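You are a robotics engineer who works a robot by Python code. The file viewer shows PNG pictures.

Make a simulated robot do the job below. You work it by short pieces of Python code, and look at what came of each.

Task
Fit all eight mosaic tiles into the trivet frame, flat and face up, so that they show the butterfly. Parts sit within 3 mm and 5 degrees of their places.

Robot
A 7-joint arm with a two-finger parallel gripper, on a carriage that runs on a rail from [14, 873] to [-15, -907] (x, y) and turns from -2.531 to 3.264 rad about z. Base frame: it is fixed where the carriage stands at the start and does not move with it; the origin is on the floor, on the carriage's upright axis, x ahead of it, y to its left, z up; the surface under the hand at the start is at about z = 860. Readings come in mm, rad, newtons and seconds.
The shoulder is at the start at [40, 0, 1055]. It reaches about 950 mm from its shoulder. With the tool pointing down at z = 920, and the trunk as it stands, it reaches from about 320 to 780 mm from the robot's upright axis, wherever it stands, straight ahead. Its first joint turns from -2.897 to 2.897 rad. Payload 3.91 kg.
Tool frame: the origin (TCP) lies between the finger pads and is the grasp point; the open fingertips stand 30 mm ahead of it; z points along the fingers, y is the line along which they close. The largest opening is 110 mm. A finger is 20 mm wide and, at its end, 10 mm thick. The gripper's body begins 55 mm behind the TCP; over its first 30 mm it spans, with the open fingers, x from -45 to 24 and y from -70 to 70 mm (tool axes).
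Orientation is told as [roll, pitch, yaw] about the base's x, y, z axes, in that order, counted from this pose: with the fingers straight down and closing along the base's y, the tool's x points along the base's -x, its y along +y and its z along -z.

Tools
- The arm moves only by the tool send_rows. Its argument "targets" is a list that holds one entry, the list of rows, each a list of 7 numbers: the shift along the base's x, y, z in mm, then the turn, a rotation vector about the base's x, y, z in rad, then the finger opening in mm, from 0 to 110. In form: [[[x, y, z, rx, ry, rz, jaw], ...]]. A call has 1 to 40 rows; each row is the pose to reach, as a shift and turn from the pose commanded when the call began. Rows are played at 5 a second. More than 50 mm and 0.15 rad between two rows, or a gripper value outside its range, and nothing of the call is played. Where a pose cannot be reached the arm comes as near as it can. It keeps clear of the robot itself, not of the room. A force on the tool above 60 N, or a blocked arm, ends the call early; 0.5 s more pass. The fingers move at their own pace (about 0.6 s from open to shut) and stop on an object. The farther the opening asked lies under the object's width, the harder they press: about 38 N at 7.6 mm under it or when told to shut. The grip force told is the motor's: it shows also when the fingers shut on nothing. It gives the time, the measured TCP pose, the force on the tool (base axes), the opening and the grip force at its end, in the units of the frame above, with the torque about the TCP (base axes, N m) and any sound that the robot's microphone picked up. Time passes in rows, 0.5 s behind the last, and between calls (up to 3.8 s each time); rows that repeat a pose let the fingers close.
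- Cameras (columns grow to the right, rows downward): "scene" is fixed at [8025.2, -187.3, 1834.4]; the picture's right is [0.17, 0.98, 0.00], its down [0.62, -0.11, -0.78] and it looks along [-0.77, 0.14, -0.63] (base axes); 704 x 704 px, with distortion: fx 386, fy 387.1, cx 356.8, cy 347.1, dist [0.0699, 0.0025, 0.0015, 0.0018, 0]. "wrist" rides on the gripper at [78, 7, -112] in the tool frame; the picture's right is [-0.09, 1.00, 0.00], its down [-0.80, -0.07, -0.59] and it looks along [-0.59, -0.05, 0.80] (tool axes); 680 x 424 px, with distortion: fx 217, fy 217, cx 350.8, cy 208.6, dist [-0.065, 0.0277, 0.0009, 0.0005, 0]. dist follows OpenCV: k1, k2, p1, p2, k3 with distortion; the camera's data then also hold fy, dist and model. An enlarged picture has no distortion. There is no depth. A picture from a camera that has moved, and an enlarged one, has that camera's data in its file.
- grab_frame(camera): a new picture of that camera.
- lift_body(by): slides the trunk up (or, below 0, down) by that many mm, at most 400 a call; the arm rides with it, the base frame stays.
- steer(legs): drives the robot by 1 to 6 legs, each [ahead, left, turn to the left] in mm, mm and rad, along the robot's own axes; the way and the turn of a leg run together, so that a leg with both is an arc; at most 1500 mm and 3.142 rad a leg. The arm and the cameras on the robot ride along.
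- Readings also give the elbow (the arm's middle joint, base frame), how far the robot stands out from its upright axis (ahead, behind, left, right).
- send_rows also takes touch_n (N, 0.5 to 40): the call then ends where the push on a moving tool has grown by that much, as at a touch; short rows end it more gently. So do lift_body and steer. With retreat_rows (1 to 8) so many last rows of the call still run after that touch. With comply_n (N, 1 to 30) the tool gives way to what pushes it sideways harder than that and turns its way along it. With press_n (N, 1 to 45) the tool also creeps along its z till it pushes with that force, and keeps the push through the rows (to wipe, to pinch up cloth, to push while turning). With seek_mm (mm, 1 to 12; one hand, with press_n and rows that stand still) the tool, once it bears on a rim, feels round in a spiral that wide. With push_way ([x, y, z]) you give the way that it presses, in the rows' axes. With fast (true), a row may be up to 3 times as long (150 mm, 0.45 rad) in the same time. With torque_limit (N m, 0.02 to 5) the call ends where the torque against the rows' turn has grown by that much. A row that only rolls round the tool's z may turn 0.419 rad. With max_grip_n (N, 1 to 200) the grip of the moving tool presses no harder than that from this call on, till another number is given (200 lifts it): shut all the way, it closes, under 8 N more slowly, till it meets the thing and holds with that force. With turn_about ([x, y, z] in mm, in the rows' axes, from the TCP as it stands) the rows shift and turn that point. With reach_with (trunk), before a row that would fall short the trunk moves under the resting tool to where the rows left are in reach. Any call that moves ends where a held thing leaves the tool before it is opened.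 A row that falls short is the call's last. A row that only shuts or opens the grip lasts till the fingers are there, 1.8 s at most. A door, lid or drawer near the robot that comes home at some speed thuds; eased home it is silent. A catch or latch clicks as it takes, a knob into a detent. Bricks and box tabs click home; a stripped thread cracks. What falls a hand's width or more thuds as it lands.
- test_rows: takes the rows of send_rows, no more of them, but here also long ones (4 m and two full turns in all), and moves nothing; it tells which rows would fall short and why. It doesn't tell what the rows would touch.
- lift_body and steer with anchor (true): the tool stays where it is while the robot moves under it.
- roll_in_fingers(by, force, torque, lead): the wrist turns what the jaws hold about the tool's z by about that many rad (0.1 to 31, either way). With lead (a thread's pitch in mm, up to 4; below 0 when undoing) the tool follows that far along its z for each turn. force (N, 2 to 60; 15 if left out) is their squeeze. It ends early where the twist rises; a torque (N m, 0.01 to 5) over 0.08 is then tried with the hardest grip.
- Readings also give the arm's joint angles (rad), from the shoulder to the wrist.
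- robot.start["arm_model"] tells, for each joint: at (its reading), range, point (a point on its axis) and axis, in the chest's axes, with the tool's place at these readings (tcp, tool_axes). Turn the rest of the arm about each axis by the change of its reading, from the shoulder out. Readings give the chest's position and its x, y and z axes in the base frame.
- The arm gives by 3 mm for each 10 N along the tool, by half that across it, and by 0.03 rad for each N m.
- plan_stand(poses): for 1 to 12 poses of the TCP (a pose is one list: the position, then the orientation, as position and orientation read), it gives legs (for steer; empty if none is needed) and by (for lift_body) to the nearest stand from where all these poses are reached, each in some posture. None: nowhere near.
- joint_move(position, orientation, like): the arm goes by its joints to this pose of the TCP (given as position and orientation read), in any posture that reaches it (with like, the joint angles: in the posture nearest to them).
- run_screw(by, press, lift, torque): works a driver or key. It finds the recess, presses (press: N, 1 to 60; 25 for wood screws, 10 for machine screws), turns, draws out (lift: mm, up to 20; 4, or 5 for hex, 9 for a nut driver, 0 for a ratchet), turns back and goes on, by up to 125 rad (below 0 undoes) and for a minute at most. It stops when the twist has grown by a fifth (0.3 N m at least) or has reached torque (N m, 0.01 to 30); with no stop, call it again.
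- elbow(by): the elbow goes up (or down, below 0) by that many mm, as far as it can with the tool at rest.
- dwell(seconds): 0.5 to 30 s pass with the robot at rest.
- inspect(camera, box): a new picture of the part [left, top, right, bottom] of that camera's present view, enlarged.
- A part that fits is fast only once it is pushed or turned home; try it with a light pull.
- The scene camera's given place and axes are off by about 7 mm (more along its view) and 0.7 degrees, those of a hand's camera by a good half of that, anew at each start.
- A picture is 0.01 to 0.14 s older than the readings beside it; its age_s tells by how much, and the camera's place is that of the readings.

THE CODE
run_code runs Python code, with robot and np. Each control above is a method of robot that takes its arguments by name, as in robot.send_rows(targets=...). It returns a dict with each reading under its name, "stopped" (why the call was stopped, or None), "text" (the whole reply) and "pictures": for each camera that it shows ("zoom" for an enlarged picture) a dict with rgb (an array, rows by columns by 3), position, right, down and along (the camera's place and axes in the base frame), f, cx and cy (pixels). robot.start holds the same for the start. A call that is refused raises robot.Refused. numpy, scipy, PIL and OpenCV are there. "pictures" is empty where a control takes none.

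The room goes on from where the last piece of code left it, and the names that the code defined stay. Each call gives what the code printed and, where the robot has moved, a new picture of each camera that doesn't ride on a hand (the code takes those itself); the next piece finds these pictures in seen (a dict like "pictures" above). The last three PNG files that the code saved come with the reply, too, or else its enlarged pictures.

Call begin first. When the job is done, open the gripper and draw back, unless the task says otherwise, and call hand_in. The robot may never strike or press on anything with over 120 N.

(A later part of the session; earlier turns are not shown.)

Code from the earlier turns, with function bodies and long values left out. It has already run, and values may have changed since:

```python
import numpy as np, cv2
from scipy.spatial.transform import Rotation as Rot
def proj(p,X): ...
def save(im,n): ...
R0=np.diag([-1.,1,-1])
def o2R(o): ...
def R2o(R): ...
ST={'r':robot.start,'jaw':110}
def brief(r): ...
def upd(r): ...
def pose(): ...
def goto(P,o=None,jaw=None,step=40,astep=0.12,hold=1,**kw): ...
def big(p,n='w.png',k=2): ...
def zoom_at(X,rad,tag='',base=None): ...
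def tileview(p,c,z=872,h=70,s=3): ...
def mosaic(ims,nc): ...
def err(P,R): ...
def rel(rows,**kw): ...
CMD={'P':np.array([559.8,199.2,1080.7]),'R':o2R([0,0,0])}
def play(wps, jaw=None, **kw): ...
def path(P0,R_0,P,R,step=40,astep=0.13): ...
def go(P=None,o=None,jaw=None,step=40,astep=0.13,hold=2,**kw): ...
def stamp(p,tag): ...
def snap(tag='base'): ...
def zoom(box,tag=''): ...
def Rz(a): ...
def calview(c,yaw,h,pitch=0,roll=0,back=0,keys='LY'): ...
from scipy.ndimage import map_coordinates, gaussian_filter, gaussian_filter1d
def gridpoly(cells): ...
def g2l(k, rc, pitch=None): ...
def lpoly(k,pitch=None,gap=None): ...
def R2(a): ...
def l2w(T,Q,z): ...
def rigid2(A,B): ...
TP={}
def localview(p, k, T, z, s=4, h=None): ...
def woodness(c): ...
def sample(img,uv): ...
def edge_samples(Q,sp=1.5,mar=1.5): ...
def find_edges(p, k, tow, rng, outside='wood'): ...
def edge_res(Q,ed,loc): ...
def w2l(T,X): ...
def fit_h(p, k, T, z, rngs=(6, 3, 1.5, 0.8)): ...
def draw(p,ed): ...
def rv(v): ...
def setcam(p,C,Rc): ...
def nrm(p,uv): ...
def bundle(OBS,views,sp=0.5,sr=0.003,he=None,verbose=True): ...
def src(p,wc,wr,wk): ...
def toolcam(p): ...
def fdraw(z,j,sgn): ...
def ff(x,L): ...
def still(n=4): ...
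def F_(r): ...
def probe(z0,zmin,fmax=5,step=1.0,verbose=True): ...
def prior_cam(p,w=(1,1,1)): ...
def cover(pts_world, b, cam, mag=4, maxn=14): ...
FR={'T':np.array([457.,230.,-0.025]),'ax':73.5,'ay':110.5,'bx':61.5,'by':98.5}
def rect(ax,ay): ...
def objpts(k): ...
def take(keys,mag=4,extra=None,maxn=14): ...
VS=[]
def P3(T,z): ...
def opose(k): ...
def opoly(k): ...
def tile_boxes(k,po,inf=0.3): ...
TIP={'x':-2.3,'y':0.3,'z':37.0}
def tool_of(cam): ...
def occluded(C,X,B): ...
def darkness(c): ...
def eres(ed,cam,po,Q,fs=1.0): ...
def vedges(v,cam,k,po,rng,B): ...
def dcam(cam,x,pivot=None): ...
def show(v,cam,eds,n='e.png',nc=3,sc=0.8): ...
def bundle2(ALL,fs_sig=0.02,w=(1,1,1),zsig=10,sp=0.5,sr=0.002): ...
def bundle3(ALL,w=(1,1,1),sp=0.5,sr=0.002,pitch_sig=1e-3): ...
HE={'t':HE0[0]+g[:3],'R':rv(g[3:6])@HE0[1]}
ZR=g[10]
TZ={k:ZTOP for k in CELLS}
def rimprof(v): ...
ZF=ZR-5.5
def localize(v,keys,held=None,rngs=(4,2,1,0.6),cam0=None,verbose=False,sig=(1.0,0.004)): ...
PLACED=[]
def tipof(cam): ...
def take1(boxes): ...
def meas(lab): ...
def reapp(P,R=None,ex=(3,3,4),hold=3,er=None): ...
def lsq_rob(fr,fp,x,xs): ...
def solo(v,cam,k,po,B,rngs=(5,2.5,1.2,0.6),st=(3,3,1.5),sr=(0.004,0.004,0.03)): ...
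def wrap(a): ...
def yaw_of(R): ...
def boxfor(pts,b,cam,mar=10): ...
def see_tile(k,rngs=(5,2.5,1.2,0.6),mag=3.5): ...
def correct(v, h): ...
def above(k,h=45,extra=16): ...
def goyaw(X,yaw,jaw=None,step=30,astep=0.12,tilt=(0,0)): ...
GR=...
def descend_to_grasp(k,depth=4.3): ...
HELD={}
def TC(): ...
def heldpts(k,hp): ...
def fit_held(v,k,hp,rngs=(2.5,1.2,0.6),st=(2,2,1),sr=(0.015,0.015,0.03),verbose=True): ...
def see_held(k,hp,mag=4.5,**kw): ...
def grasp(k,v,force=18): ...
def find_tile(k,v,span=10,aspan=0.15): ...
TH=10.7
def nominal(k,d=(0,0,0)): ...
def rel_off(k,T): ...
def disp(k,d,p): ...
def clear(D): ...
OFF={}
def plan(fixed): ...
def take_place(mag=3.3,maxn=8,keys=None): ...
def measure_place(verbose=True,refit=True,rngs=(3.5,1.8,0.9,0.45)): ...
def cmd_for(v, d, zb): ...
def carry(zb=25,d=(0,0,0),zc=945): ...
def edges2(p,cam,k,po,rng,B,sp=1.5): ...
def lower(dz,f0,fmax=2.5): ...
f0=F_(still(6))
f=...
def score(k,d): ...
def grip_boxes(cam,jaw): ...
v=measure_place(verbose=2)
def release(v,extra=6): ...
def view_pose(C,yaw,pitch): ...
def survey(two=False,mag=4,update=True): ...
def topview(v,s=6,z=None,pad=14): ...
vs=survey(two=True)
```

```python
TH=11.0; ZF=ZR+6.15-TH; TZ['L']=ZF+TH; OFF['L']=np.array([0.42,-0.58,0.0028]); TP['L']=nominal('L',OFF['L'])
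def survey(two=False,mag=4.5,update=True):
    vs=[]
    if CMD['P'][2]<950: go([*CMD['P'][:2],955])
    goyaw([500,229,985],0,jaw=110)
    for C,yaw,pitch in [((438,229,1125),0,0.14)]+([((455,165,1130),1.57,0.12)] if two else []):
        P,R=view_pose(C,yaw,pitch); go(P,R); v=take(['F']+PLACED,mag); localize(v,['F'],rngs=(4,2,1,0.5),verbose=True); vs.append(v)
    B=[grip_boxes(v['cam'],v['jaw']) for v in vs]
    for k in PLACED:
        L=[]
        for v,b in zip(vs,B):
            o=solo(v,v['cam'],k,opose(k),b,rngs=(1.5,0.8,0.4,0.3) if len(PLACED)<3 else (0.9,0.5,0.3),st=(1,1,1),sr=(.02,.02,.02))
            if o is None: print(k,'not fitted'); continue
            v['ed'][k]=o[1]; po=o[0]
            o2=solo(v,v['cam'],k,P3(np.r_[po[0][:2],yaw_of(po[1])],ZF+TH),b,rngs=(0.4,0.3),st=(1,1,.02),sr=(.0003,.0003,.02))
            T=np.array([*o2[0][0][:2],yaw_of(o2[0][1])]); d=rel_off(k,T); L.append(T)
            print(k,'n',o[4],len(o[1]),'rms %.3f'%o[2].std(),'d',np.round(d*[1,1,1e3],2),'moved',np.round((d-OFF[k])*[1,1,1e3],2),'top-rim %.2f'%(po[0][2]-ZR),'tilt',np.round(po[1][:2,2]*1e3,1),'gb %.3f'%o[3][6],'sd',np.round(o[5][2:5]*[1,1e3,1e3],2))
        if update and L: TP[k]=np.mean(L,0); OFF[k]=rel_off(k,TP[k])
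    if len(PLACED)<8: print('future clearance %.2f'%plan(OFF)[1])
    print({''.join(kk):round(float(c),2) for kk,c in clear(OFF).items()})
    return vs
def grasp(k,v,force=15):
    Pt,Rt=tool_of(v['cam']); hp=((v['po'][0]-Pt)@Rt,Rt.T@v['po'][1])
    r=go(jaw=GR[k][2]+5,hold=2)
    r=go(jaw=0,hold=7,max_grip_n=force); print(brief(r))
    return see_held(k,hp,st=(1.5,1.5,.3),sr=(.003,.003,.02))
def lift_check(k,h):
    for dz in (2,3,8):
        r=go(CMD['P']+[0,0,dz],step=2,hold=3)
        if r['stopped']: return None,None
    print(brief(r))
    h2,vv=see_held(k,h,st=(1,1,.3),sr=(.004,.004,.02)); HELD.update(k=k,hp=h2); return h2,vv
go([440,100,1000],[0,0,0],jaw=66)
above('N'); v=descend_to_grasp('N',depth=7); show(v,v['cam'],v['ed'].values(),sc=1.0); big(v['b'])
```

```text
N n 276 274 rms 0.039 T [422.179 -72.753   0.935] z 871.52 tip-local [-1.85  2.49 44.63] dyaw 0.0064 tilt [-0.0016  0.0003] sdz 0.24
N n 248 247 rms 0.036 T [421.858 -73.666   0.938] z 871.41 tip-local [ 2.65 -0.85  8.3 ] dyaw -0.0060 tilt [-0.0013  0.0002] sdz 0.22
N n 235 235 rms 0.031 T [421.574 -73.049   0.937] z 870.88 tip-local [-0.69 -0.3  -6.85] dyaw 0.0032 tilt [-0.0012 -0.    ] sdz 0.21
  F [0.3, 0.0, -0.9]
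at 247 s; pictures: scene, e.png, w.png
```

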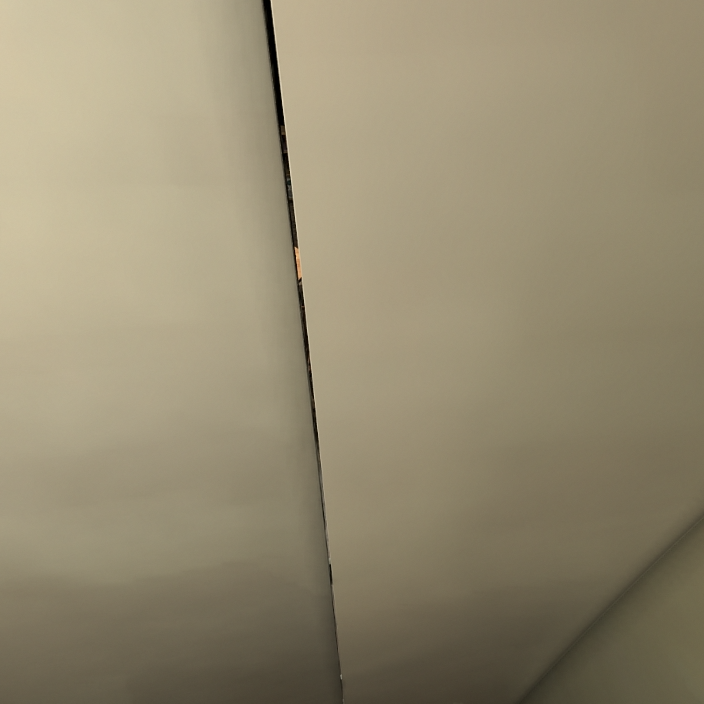

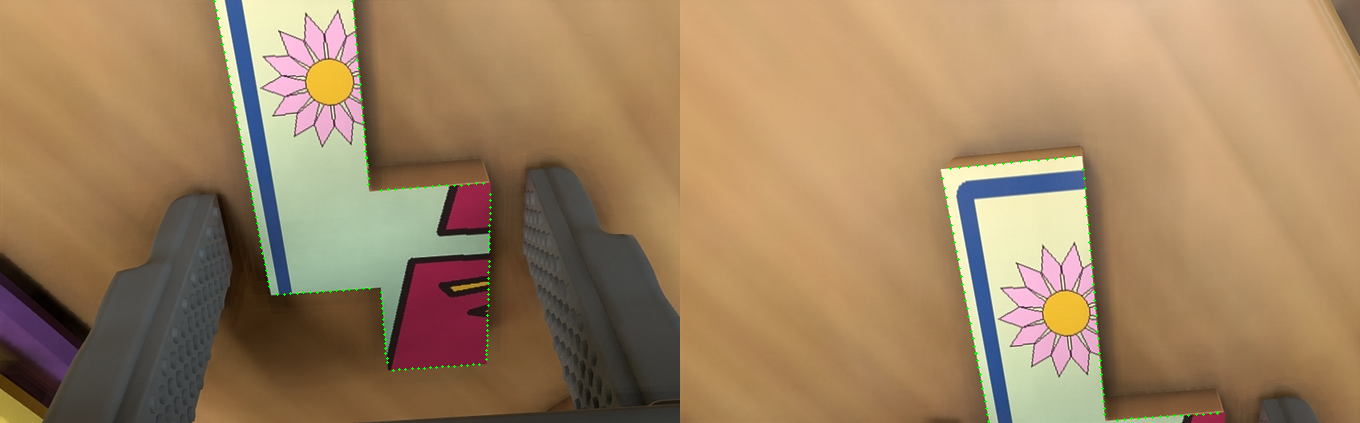

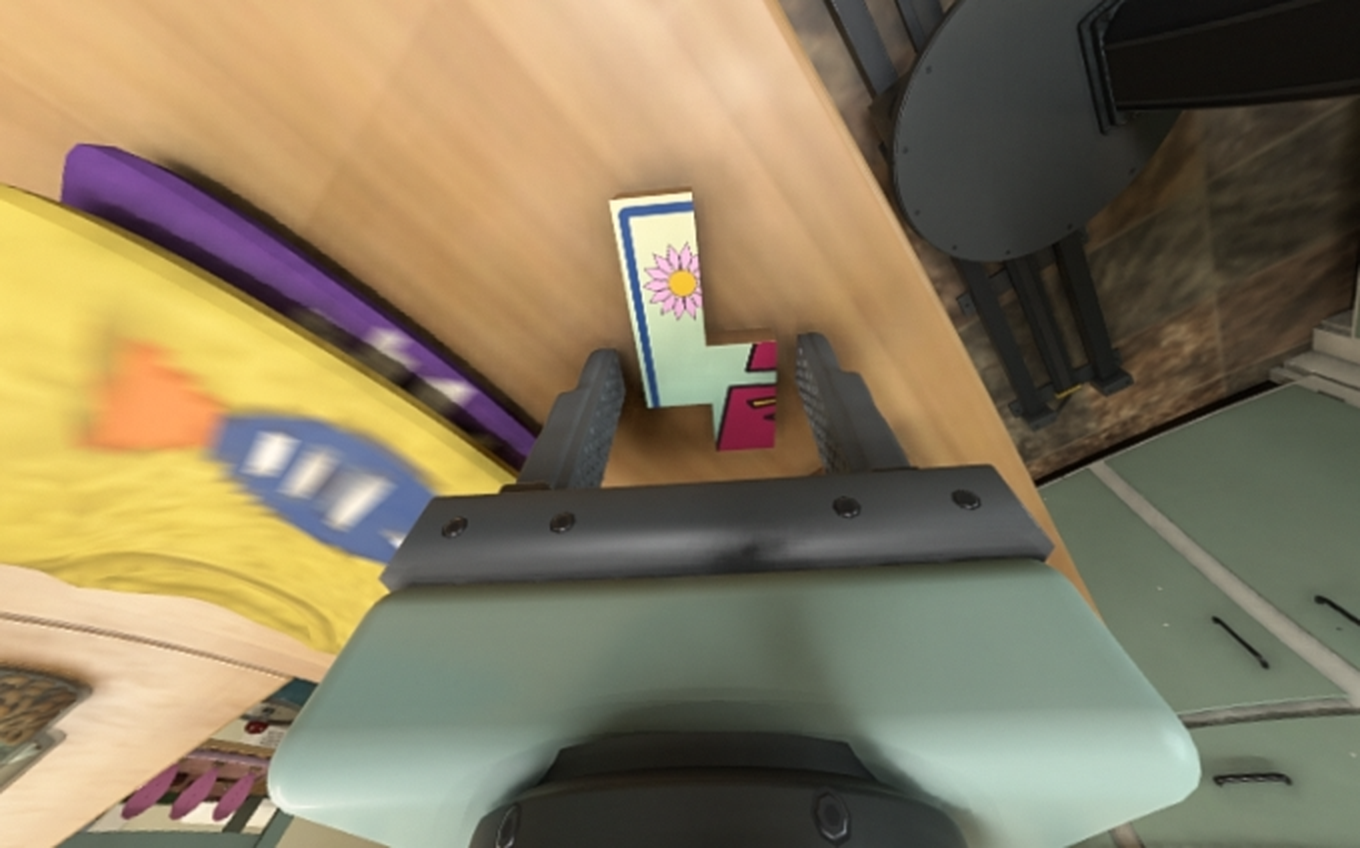

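```python
h,vv=grasp('N',v); h,vv=lift_check('N',h)
if h is not None:
    r=carry(20); print(brief(r))
    v=measure_place(verbose=2); show(v,None,list(v['ed'].values())+[v['hed']])
```

```text
{'t': 250.7, 'pos': [425.4, -64.0, 894.2], 'o': [0.007, -0.003, 0.941], 'F': [0.9, -0.3, 0.0], 'T': [0.0, 0.01, 0.02], 'w': 48.6, 'g': 15.6, 'stop': None}
held N n 179 179 rms 0.029 tip-local [-0.74 -0.   -6.92] normal [-0.0018  0.0052] dyaw 0.0035 gapbias 0.003 sd [0.09 0.04 0.17 2.66 2.26 1.14] w 48.6
{'t': 254.3, 'pos': [425.7, -63.7, 906.8], 'o': [0.007, -0.003, 0.941], 'F': [0.3, 0.1, 0.2], 'T': [0.01, 0.0, 0.02], 'w': 48.6, 'g': 15.5, 'stop': None}
held N n 179 179 rms 0.033 tip-local [-0.74 -0.   -6.91] normal [-0.0014  0.0057] dyaw 0.0034 gapbias 0.007 sd [0.09 0.04 0.18 3.3  2.64 1.16] w 48.6
{'t': 259.4, 'pos': [450.5, 153.9, 924.6], 'o': [0.007, -0.002, -0.021], 'F': [-0.2, -0.7, -1.0], 'T': [0.0, 0.02, 0.03], 'w': 48.6, 'g': 15.2, 'stop': None}
{'F': (144, 144, 0.025), 'L': (62, 62, 0.027)} dx [-0.24  0.09 -0.52 -0.1  -0.93 -0.31] sd [0.3  0.18 0.29 1.95 0.71 0.6 ]
N d [-1.53  0.05  1.01] zb 19.3(19.3..19.4) tip 23.4 minclear -0.73 slip [ 0.1 -0.  -0.   0.1  0.  -0. ] sd [0.3  0.18 0.29 0.6 ] F [-0.2, -0.7, -1.0]
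at 259 s; pictures: scene, e.png
```

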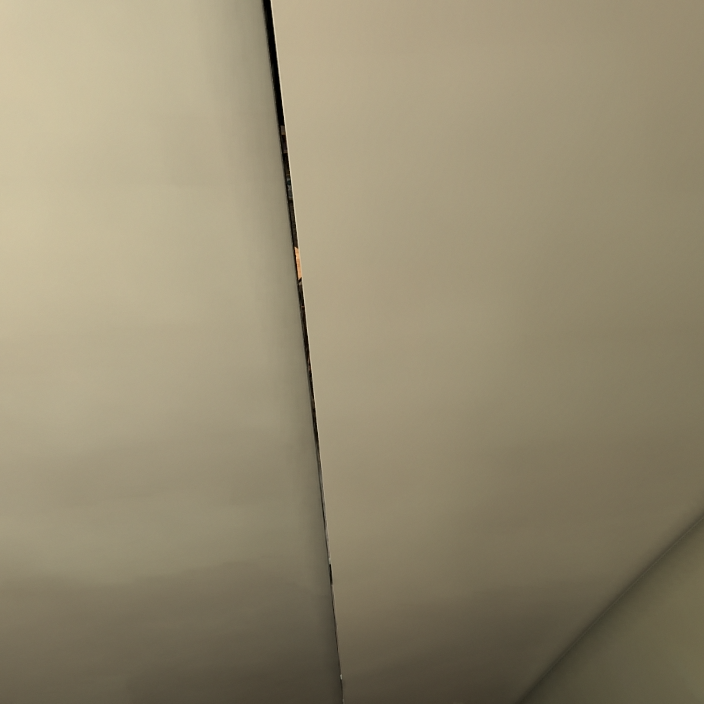

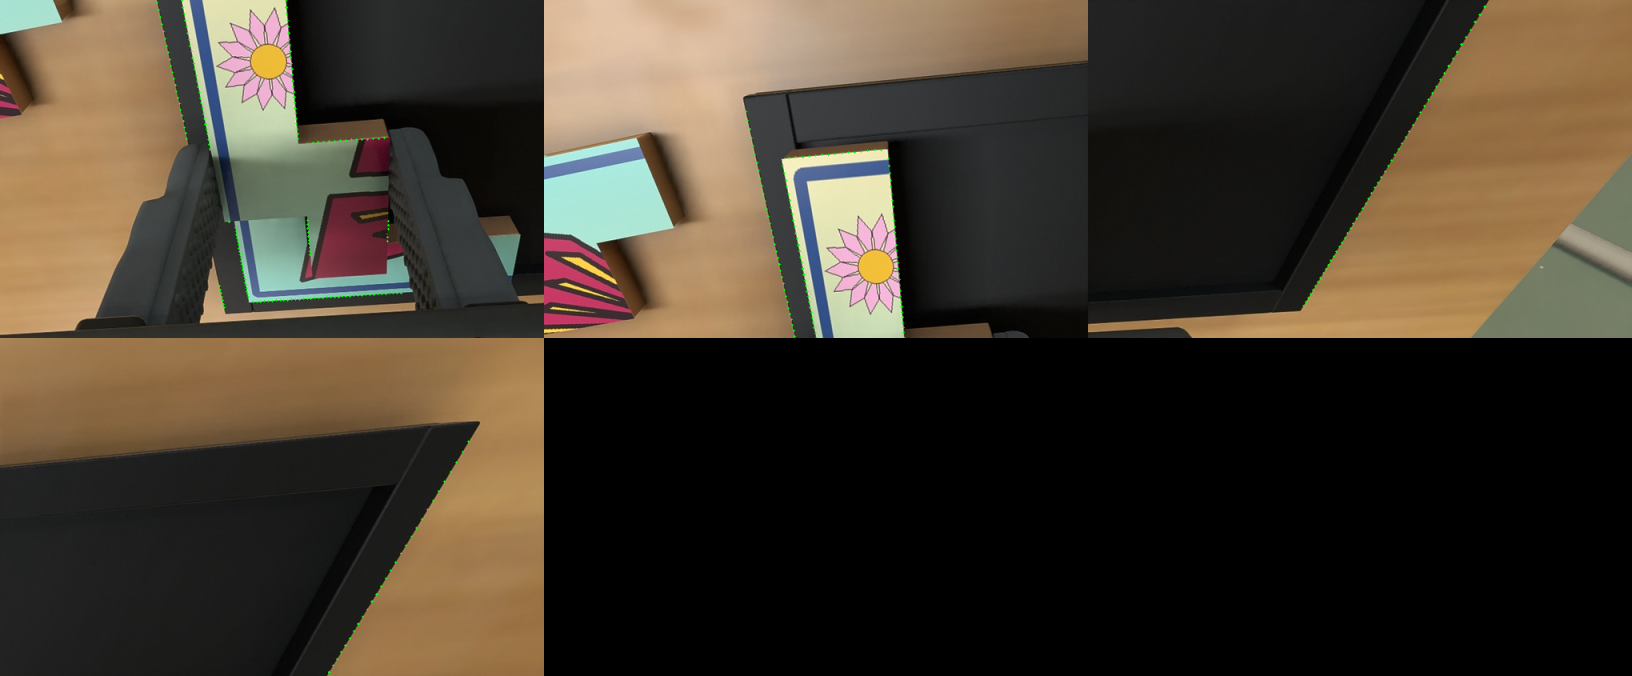

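```python
rng_=np.random.default_rng(1)
def best_target(k,wself=1.0):
    return plan(OFF)[0][k]
def servo(v,tgt,zb,need=0.35,needf=0.0,n=6):
    k=HELD['k']
    for i in range(n):
        fut=score(k,v['d']) if (needf>0 and len(OFF)<7) else 9
        if v['mc']>need and abs(v['zb']-zb)<0.9 and fut>needf: print('ok, future %.2f'%fut); return v,True
        P,R=cmd_for(v,tgt,zb)
        if abs(v['zb']-zb)<0.6: P[2]=CMD['P'][2]
        e=v['d']-np.array(tgt)
        if abs(e[2])<0.0045: R=CMD['R']
        if np.abs(P-CMD['P']).max()<0.75 and zb>TH:
            a=rng_.uniform(0,2*np.pi); r=play([(P+[2.5*np.cos(a),2.5*np.sin(a),2],R)]*2+[(P,R)]*3)
        else: r=go(P,R,step=5,hold=3)
        if r['stopped']: return v,False
        v=measure_place()
    return v,v['mc']>need
tgt=best_target('N'); print(tgt)
v,ok=servo(v,tgt,12.7,need=0.4); print(ok,{''.join(a):round(float(b),2) for a,b in v['cl'].items()})
show(v,None,list(v['ed'].values())+[v['hed']])
```

```text
[ 0.20883701 -0.10170828 -0.00055409]
N d [ 0.66 -0.17  0.88] zb 12.9(12.9..13.0) tip 17.0 minclear 0.47 slip [ 0.1 -0.  -0.   0.  -0.2  0.5] sd [0.35 0.22 0.38 0.67] F [0.7, -0.1, -0.9]
ok, future 9.00
True {'LNd': 0.47, 'LNl': 1.17, 'NFr': 0.58, 'NFd': 1.45}
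at 261 s; pictures: scene, e.png
```

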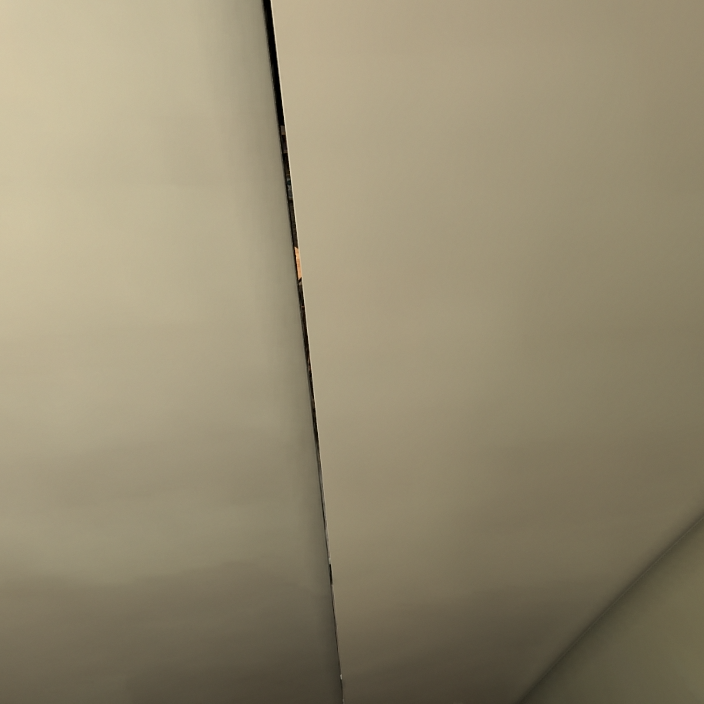

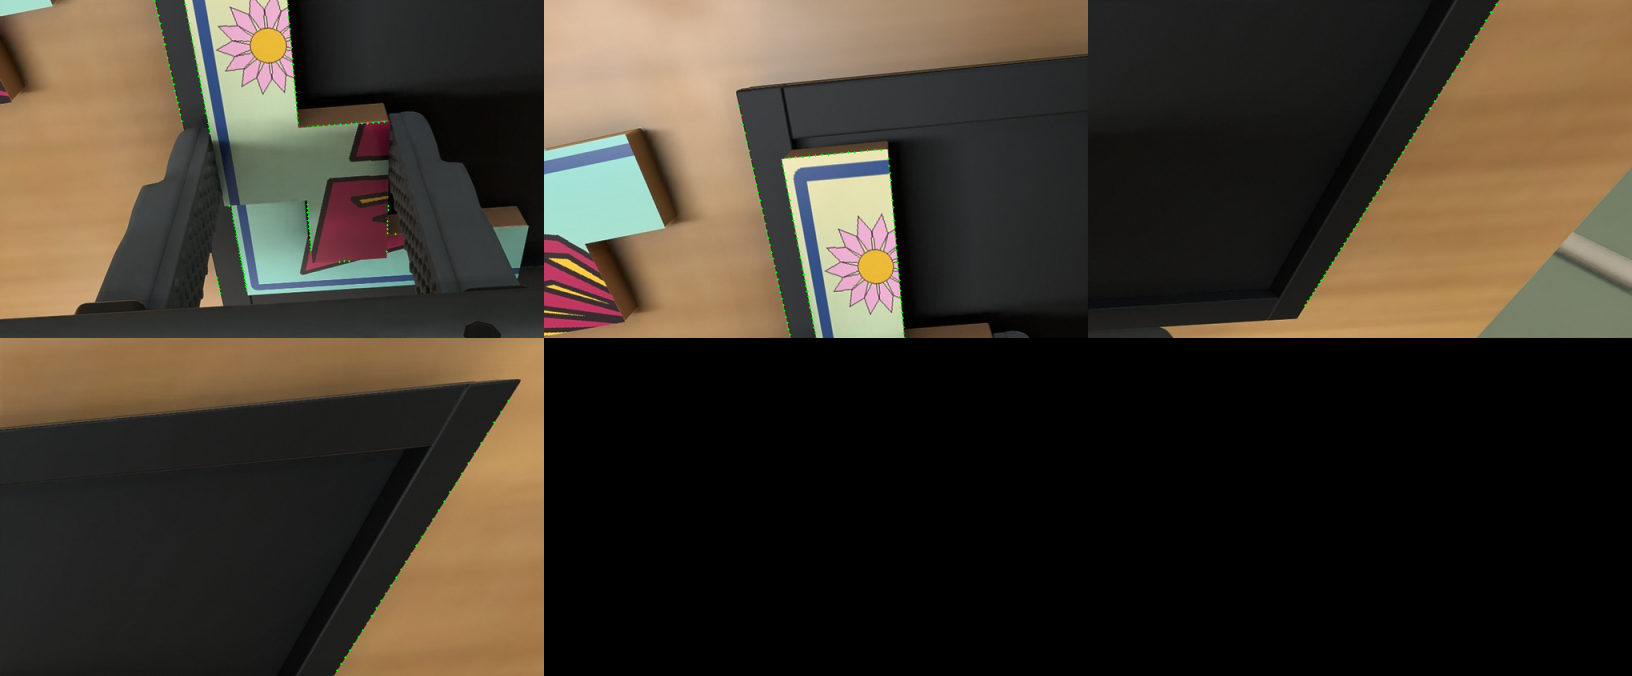

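```python
def frame_line_edges(p,cam,po,rng,B):
    q=setcam(p,*cam); E=edge_samples(opoly('F'),2.0,13); cl=((cam[0]-po[0])@po[1]); d=((cl[:2]-E[:,1:3])*E[:,3:5]).sum(1)
    E=E[(d>8)&(d<0.45*cl[2])]
    tow=lambda L:po[0]+np.c_[L,np.zeros(len(L))]@po[1].T
    if len(E)==0: return np.zeros((0,4))
    E=E[~(occluded(cam[0],tow(E[:,1:3]+1.4*E[:,3:5]),B)|occluded(cam[0],tow(E[:,1:3]-1.4*E[:,3:5]),B))]
    if len(E)==0: return np.zeros((0,4))
    st=0.04; s=np.arange(-rng-1.3,rng+1.3+1e-6,st); H,W=p['rgb'].shape[:2]; img=p['rgb'].astype(np.float32)
    tg=np.c_[-E[:,4],E[:,3]]; C=0
    for a in (-.8,-.4,.4,.8,0):
        L=(E[:,1:3]+a*tg)[:,None]+s[None,:,None]*E[:,None,3:5]; uv=proj(q,tow(L.reshape(-1,2))).reshape(len(E),len(s),2); C=C+sample(img,uv)/5
    inside=((uv[...,0]>5)&(uv[...,0]<W-6)&(uv[...,1]>5)&(uv[...,1]<H-6)).all(1); ppm=np.linalg.norm(uv[:,-1]-uv[:,0],axis=1)/(s[-1]-s[0]); us=[];res=[]
    for i in np.where(inside)[0]:
        I=gaussian_filter1d(C[i].mean(1),0.4/ppm[i]/st); RB=C[i,:,0]-C[i,:,2]; n=int(0.42/st); j=np.where(np.abs(s)<=rng)[0]
        sc=(np.minimum(I[j-n],I[j+n])-I[j])*((I[j]<=I[j-1])&(I[j]<=I[j+1]))*(np.maximum(RB[j-n],RB[j-3*n])<4)*(RB[j+n]>RB[j-n]+4); m=np.argmax(sc)
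        if sc[m]<3: continue
        us.append(uv[i,j[m]]); res.append((E[i,0],ppm[i]))
    if not res: return np.zeros((0,4))
    res=np.array(res); return np.c_[res[:,0],nrm(p,np.array(us))[:,:2],res[:,1]]
for i in (3,4,7,8):
    vv=VS[i]; e=np.vstack([frame_line_edges(p,vv['cam'],opose('F'),1.0,grip_boxes(vv['cam'],110)) for p in vv['pics']])
    for ei in range(4):
        r=eres(e[e[:,0]==ei],vv['cam'],opose('F'),opoly('F')) if (e[:,0]==ei).any() else []
        if len(r): print(i,ei,len(r),np.median(r).round(2),np.std(r).round(2))
e=np.vstack([frame_line_edges(p,v['cam'],opose('F'),1.2,grip_boxes(v['cam'],v['jaw'])) for p in v['pics']]); r=eres(e,v['cam'],opose('F'),opoly('F')); print(len(r),np.round(r,2))
show(v,None,[e])
```

```text
3 2 62 -0.02 0.03
4 2 62 0.06 0.03
7 1 41 0.14 0.03
7 2 65 -0.02 0.04
8 2 85 -0.06 0.06
35 [-0.22 -0.22 -0.22 -0.22 -0.22 -0.22 -0.22 -0.22 -0.22 -0.22 -0.22 -0.22 -0.22 -0.22 -0.22 -0.22 -0.22 -0.22 -0.22 -0.22 -0.26 -0.22 -0.22 -0.26
 -0.26 -0.22 -0.26 -0.26 -0.26 -0.26 -0.26 -0.26 -0.26 -0.26 -0.26]
at 261 s; pictures: e.png
```

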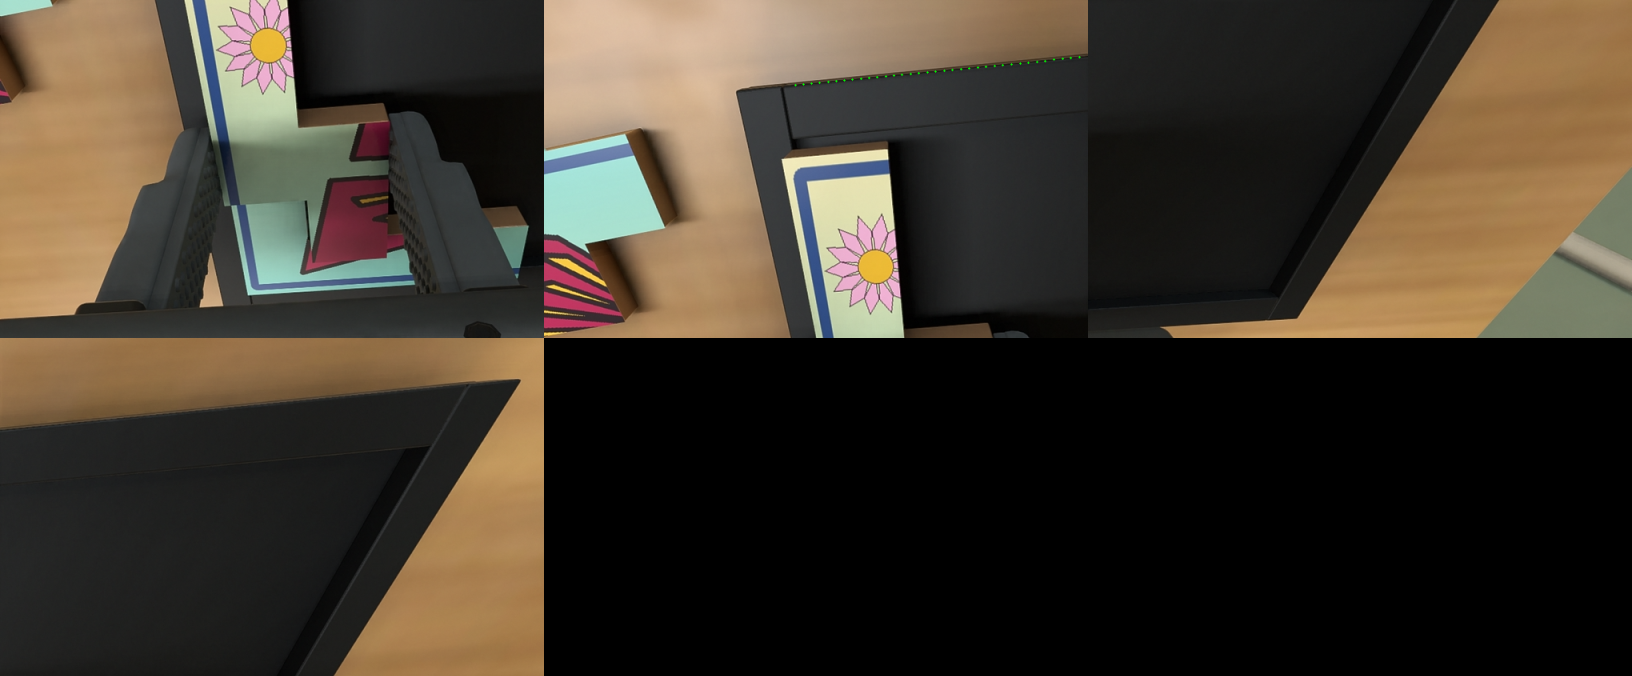

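```python
def vedges(v,cam,k,po,rng,B):
    L=[edges2(p,cam,k,po,rng,B) for p in v['pics']]
    if k=='F': L+=[frame_line_edges(p,cam,po,min(rng,2.0),B) for p in v['pics']]
    return np.vstack(L)
def take_place(mag=3.5,maxn=7,keys=None):
    b=snap(); cam=prior_cam(b); jaw=ST['r']['gripper_width']; B=grip_boxes(cam,jaw); Pt,Rt=tool_of(cam); pts=[]
    if HELD:
        X=Pt+heldpts(HELD['k'],HELD['hp'])@Rt.T; pts.append(X[~occluded(cam[0],X,B)])
        B=B+tile_boxes(HELD['k'],(Pt+Rt@HELD['hp'][0],Rt@HELD['hp'][1]))
    E=edge_samples(opoly('F'),5)
    X=np.vstack([l2w(FR['T'],E[:,1:3],ZR)]+[objpts(k) for k in (PLACED if keys is None else keys)]); pts.append(X[~occluded(cam[0],X,B)])
    return {'b':b,'pics':[zoom(bx,'v') for bx in cover(np.vstack(pts),b,cam,mag,maxn)],'cam':cam,'jaw':jaw}
def insert(v,tgt,tipmin,first=3.0,need=0.25):
    # lower until the fingertips are tipmin above the floor
    k=HELD['k']; f0=F_(still(6))
    for it in range(10):
        dz=min(first,v['tipz']-tipmin)
        if dz<0.6: return v,True
        f=lower(dz,f0); z0=v['zb']; v=measure_place(); print('   f',np.round(f,1))
        if f[2]>2.5 or abs(v['slip'][2])>0.5 or np.abs(v['slip'][3:5]).max()>8: print('blocked'); return v,False
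        if v['mc']<need and v['zb']>5.6:
            v,ok=servo(v,tgt,v['zb'],need=need,n=3)
    return v,True
v=measure_place(verbose=2)
v,ok=servo(v,tgt,12.7,need=0.4)
if ok: v,ok=insert(v,tgt,5.9)
print(ok,{''.join(a):round(float(b),2) for a,b in v['cl'].items()},'future',score('N',v['d']))
show(v,None,list(v['ed'].values())+[v['hed']])
```

```text
{'F': (194, 194, 0.015), 'L': (26, 26, 0.039)} dx [-0.36  0.12 -0.18 -0.64 -0.27 -0.03] sd [0.06 0.22 0.39 2.58 0.7  0.61]
N d [ 0.43 -0.16  0.89] zb 13.0(12.9..13.0) tip 17.0 minclear 0.60 slip [ 0.1 -0.  -0.  -0.1 -0.4  0.2] sd [0.06 0.22 0.39 0.61] F [0.7, -0.1, -0.9]
ok, future 9.00
N d [ 0.47 -0.16  0.85] zb 10.1(10.1..10.2) tip 14.2 minclear 0.59 slip [ 0.1 -0.  -0.  -0.2 -0.3  0.4] sd [0.05 0.12 0.22 0.5 ] F [-0.8, -0.1, -1.1]
   f [-0.1 -0.  -0.1]
N d [ 0.61 -0.17  0.62] zb 7.7(7.6..7.7) tip 11.7 minclear 0.50 slip [ 0.1 -0.  -0.  -0.   0.   0.5] sd [0.05 0.1  0.18 0.51] F [-0.2, 0.8, -0.6]
   f [-0.1 -0.  -0.3]
N d [ 0.79 -0.18  0.85] zb 4.2(4.1..4.2) tip 8.2 minclear 0.34 slip [ 0.1 -0.  -0.  -0.1 -0.1  0.4] sd [0.05 0.12 0.24 0.58] F [0.4, -1.3, -0.8]
   f [-0.2 -0.2 -0.2]
N d [-0.06  0.37  0.92] zb 2.0(2.0..2.1) tip 6.1 minclear 0.74 slip [ 0.1 -0.  -0.  -0.1 -0.2  0.3] sd [0.06 0.13 0.28 0.76] F [-0.4, 0.4, 0.1]
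   f [-0.3 -0.1 -0.1]
True {'LNd': 1.18, 'LNl': 1.71, 'NFr': 1.12, 'NFd': 0.74} future 0.5728716547968877
at 267 s; pictures: scene, e.png
```

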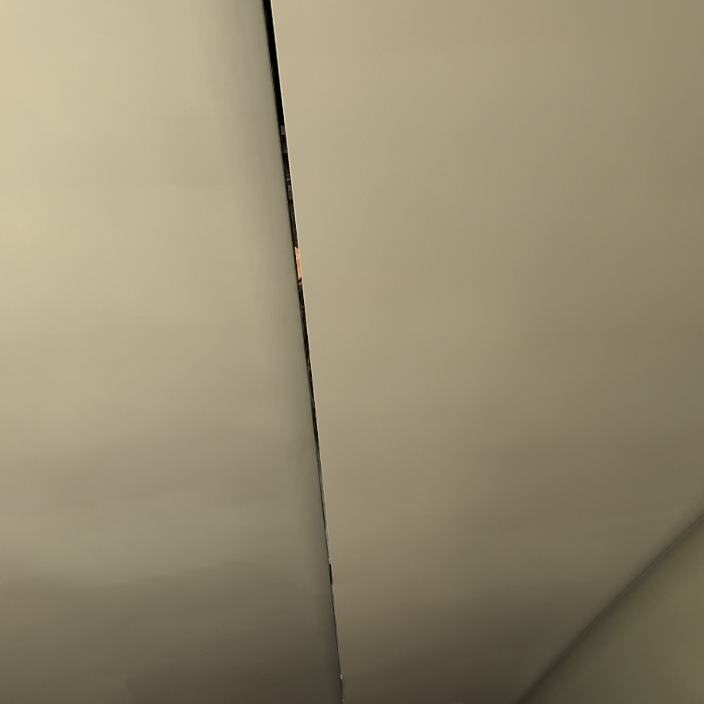

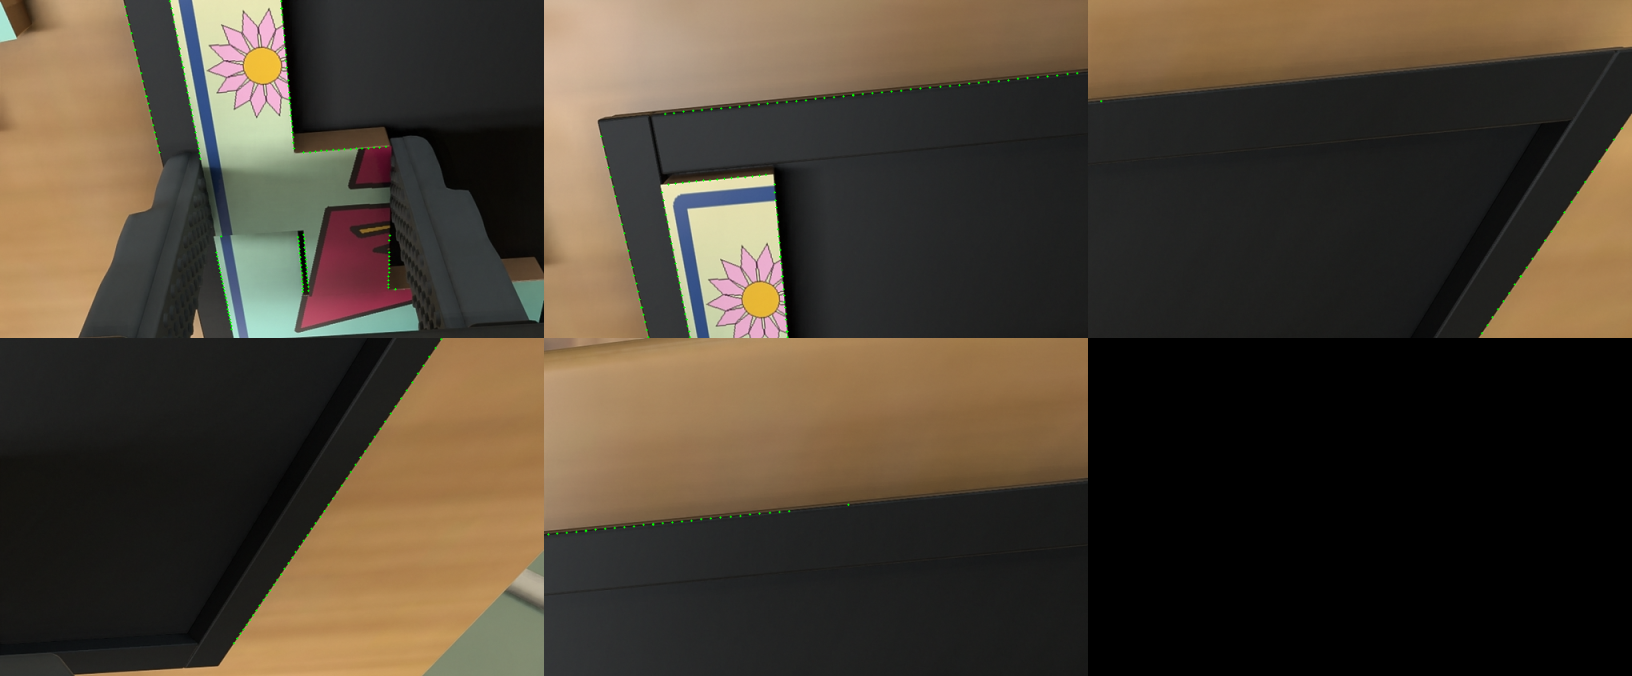

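```python
def trim(v,tgt,needf=0.66,n=5,mcmin=0.0):
    k=HELD['k']; f0=F_(still(6))
    for i in range(n):
        sc=score(k,v['d']); print('future %.2f'%sc)
        if sc>needf and v['mc']>mcmin: break
        P,R=cmd_for(v,tgt,v['zb']); 
        if abs(v['d'][2]-tgt[2])<0.0045: R=CMD['R']
        P[2]=CMD['P'][2]; r=go(P,R,hold=4); print('  f',np.round(F_(r)-f0,1)); v=measure_place()
    return v
v=trim(v,(0.3,-0.45,0))
```

```text
future 0.57
  f [-0.1  0.6  0.6]
N d [ 0.82 -0.54  0.65] zb 2.2(2.2..2.3) tip 6.3 minclear 0.22 slip [ 0.1 -0.  -0.  -0.1 -0.1  0.3] sd [0.05 0.14 0.27 0.67] F [0.3, 1.1, -0.3]
future 0.69
at 269 s; pictures: scene, 652_zoom.png, 653_zoom.png, 654_zoom.png
```

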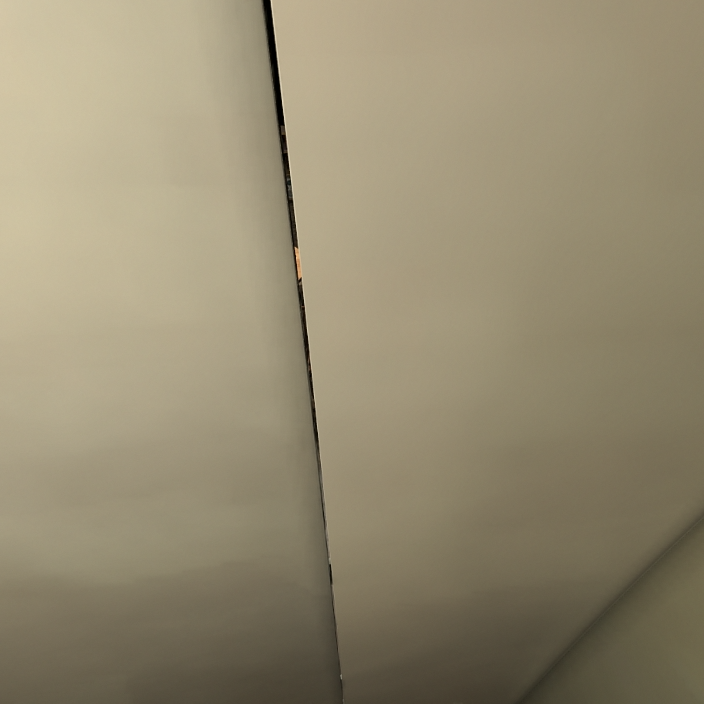

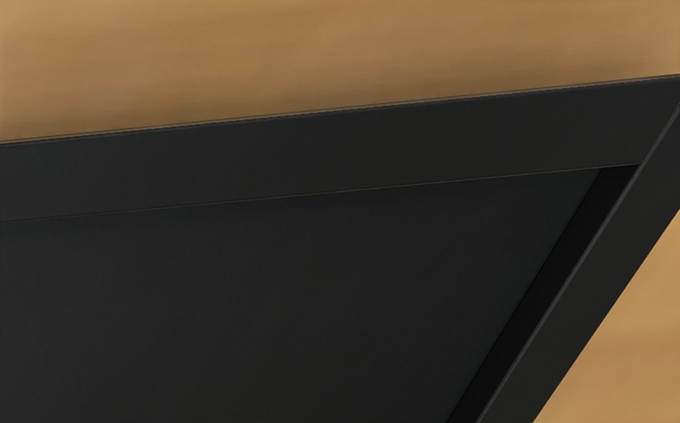

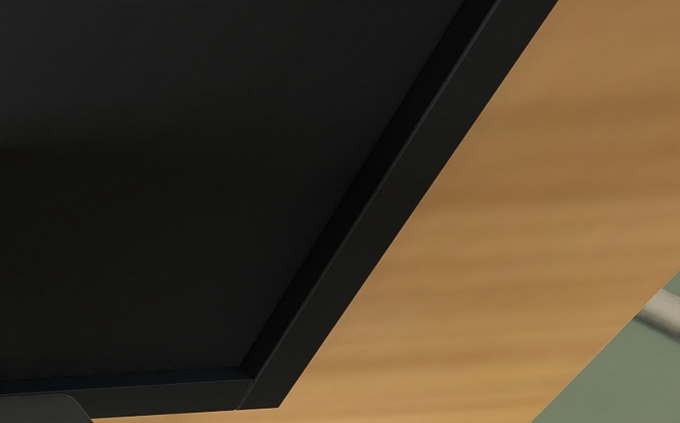

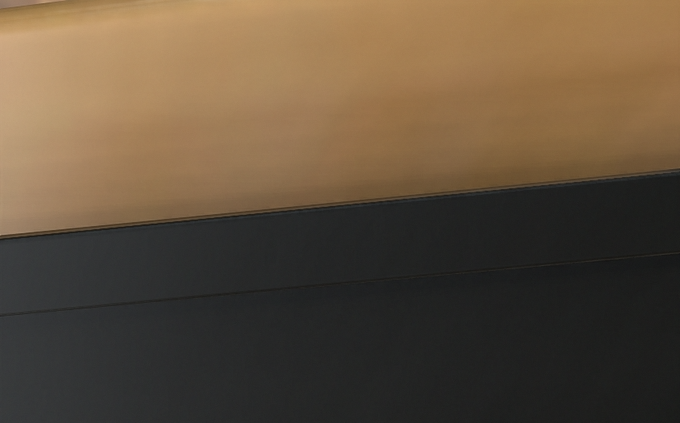

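```python
release(v); vs=survey(); save(topview(vs[0]),'top.png')
def test_to(P,R):
    d=np.array(P)-CMD['P']; rvv=Rot.from_matrix(R@CMD['R'].T).as_rotvec()
    return robot.test_rows(targets=[[[float(x) for x in [*d,*rvv,ST['jaw']]]]])['text']
for g in [(4.5,5.5),(4,6.5)]:
    for h_ in (45,-7):
        X=l2w(TP['U'],g2l('U',g),TZ['U']+30+h_)[0]; print(g,np.round(X),test_to(X,Rz(TP['U'][2]+np.pi/2)@R0))
```

```text
{'t': 271.0, 'pos': [451.2, 154.7, 906.5], 'o': [-0.003, -0.002, -0.021], 'F': [0.6, 0.7, 2.2], 'T': [-0.04, -0.01, -0.03], 'w': 55.0, 'g': 0.0, 'stop': None} []
{'F': (466, 466, 0.021)} dx [ 0.44 -0.01  0.42 -0.25 -0.35 -0.24] sd [0.14 0.2  0.06 1.11 0.96 0.27]
L n 261 261 rms 0.048 d [ 0.43 -0.68  2.47] moved [ 0.01 -0.1  -0.33] top-rim 6.37 tilt [-0.4 -1.6] gb 0.001 sd [0.22 4.15 5.08]
N n 297 297 rms 0.027 d [ 0.88 -0.78 -2.12] moved [ 0.06 -0.24 -2.77] top-rim 6.03 tilt [1.2 3.1] gb -0.003 sd [0.39 6.19 5.16]
future clearance 0.68
{'LFu': 0.27, 'LNd': 0.17, 'LFr': 0.04, 'LNl': 0.52, 'NFr': -0.03, 'NFd': 1.64}
(4.5, 5.5) [778. 214. 946.] every row is in reach
(4.5, 5.5) [778. 214. 894.] every row is in reach
(4, 6.5) [751. 206. 946.] every row is in reach
(4, 6.5) [751. 206. 894.] every row is in reach
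at 276 s; pictures: scene, top.png
```

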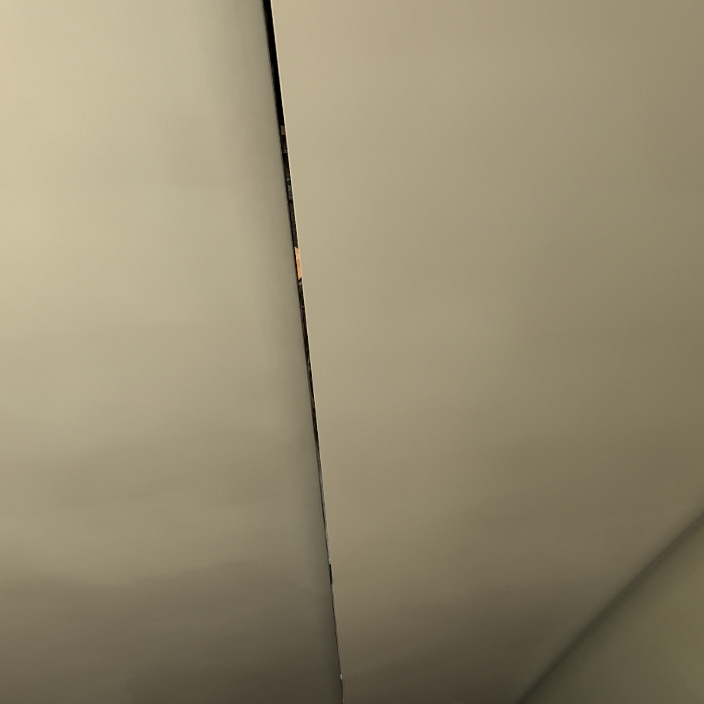

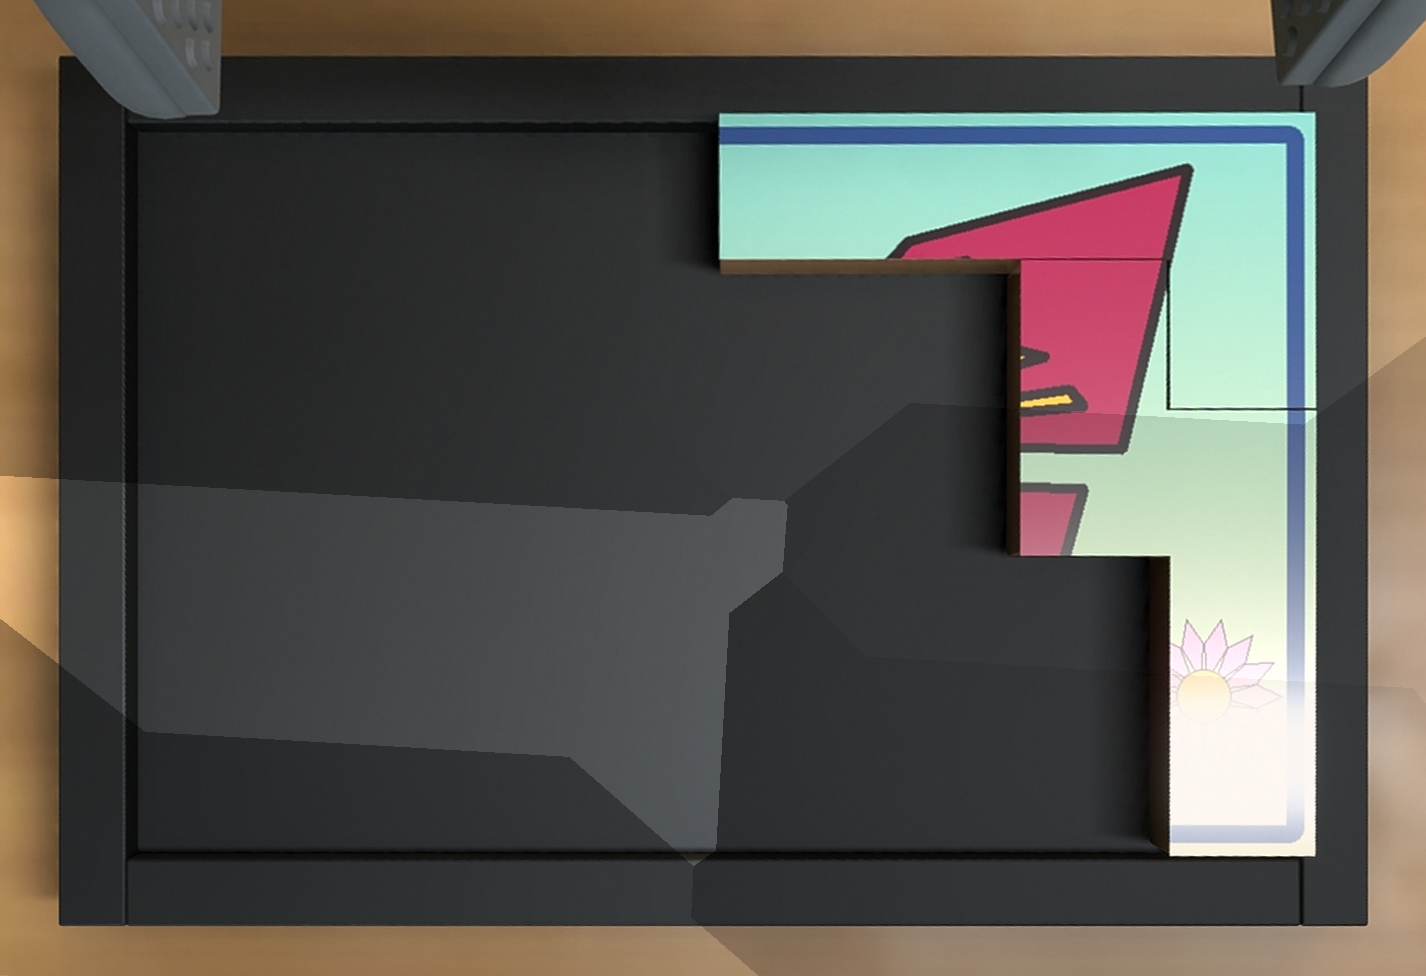

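```python
go([620,220,985],[0,0,0],jaw=40)
above('U',h=35,extra=14); print(ST['r']['joint angles'],ST['r']['chest position'])
v=see_tile('U'); P,R=correct(v,8); go(P,R,step=10)
v=see_tile('U',rngs=(3,1.5,0.8,0.6)); print(ST['r']['joint angles'],ST['r']['chest position']); show(v,v['cam'],v['ed'].values(),sc=1.0); big(v['b'])
```

```text
[0.012, 1.23, 0.01, 0.457, -0.01, 1.459, 0.18] [3.6, 220.2, 1054.1]
U n 150 148 rms 0.055 T [777.195 199.908  -1.755] z 870.34 tip-local [-3.64 -4.1  36.08] dyaw -0.0001 tilt [ 0.0004 -0.0003] sdz 0.31
U n 152 149 rms 0.050 T [777.337 199.919  -1.755] z 871.13 tip-local [0.2  0.36 7.74] dyaw -0.0001 tilt [ 0.0006 -0.001 ] sdz 0.27
[0.017, 1.276, 0.01, 0.443, -0.01, 1.426, 0.173] [3.5, 220.2, 1054.1]
at 281 s; pictures: scene, e.png, w.png
```

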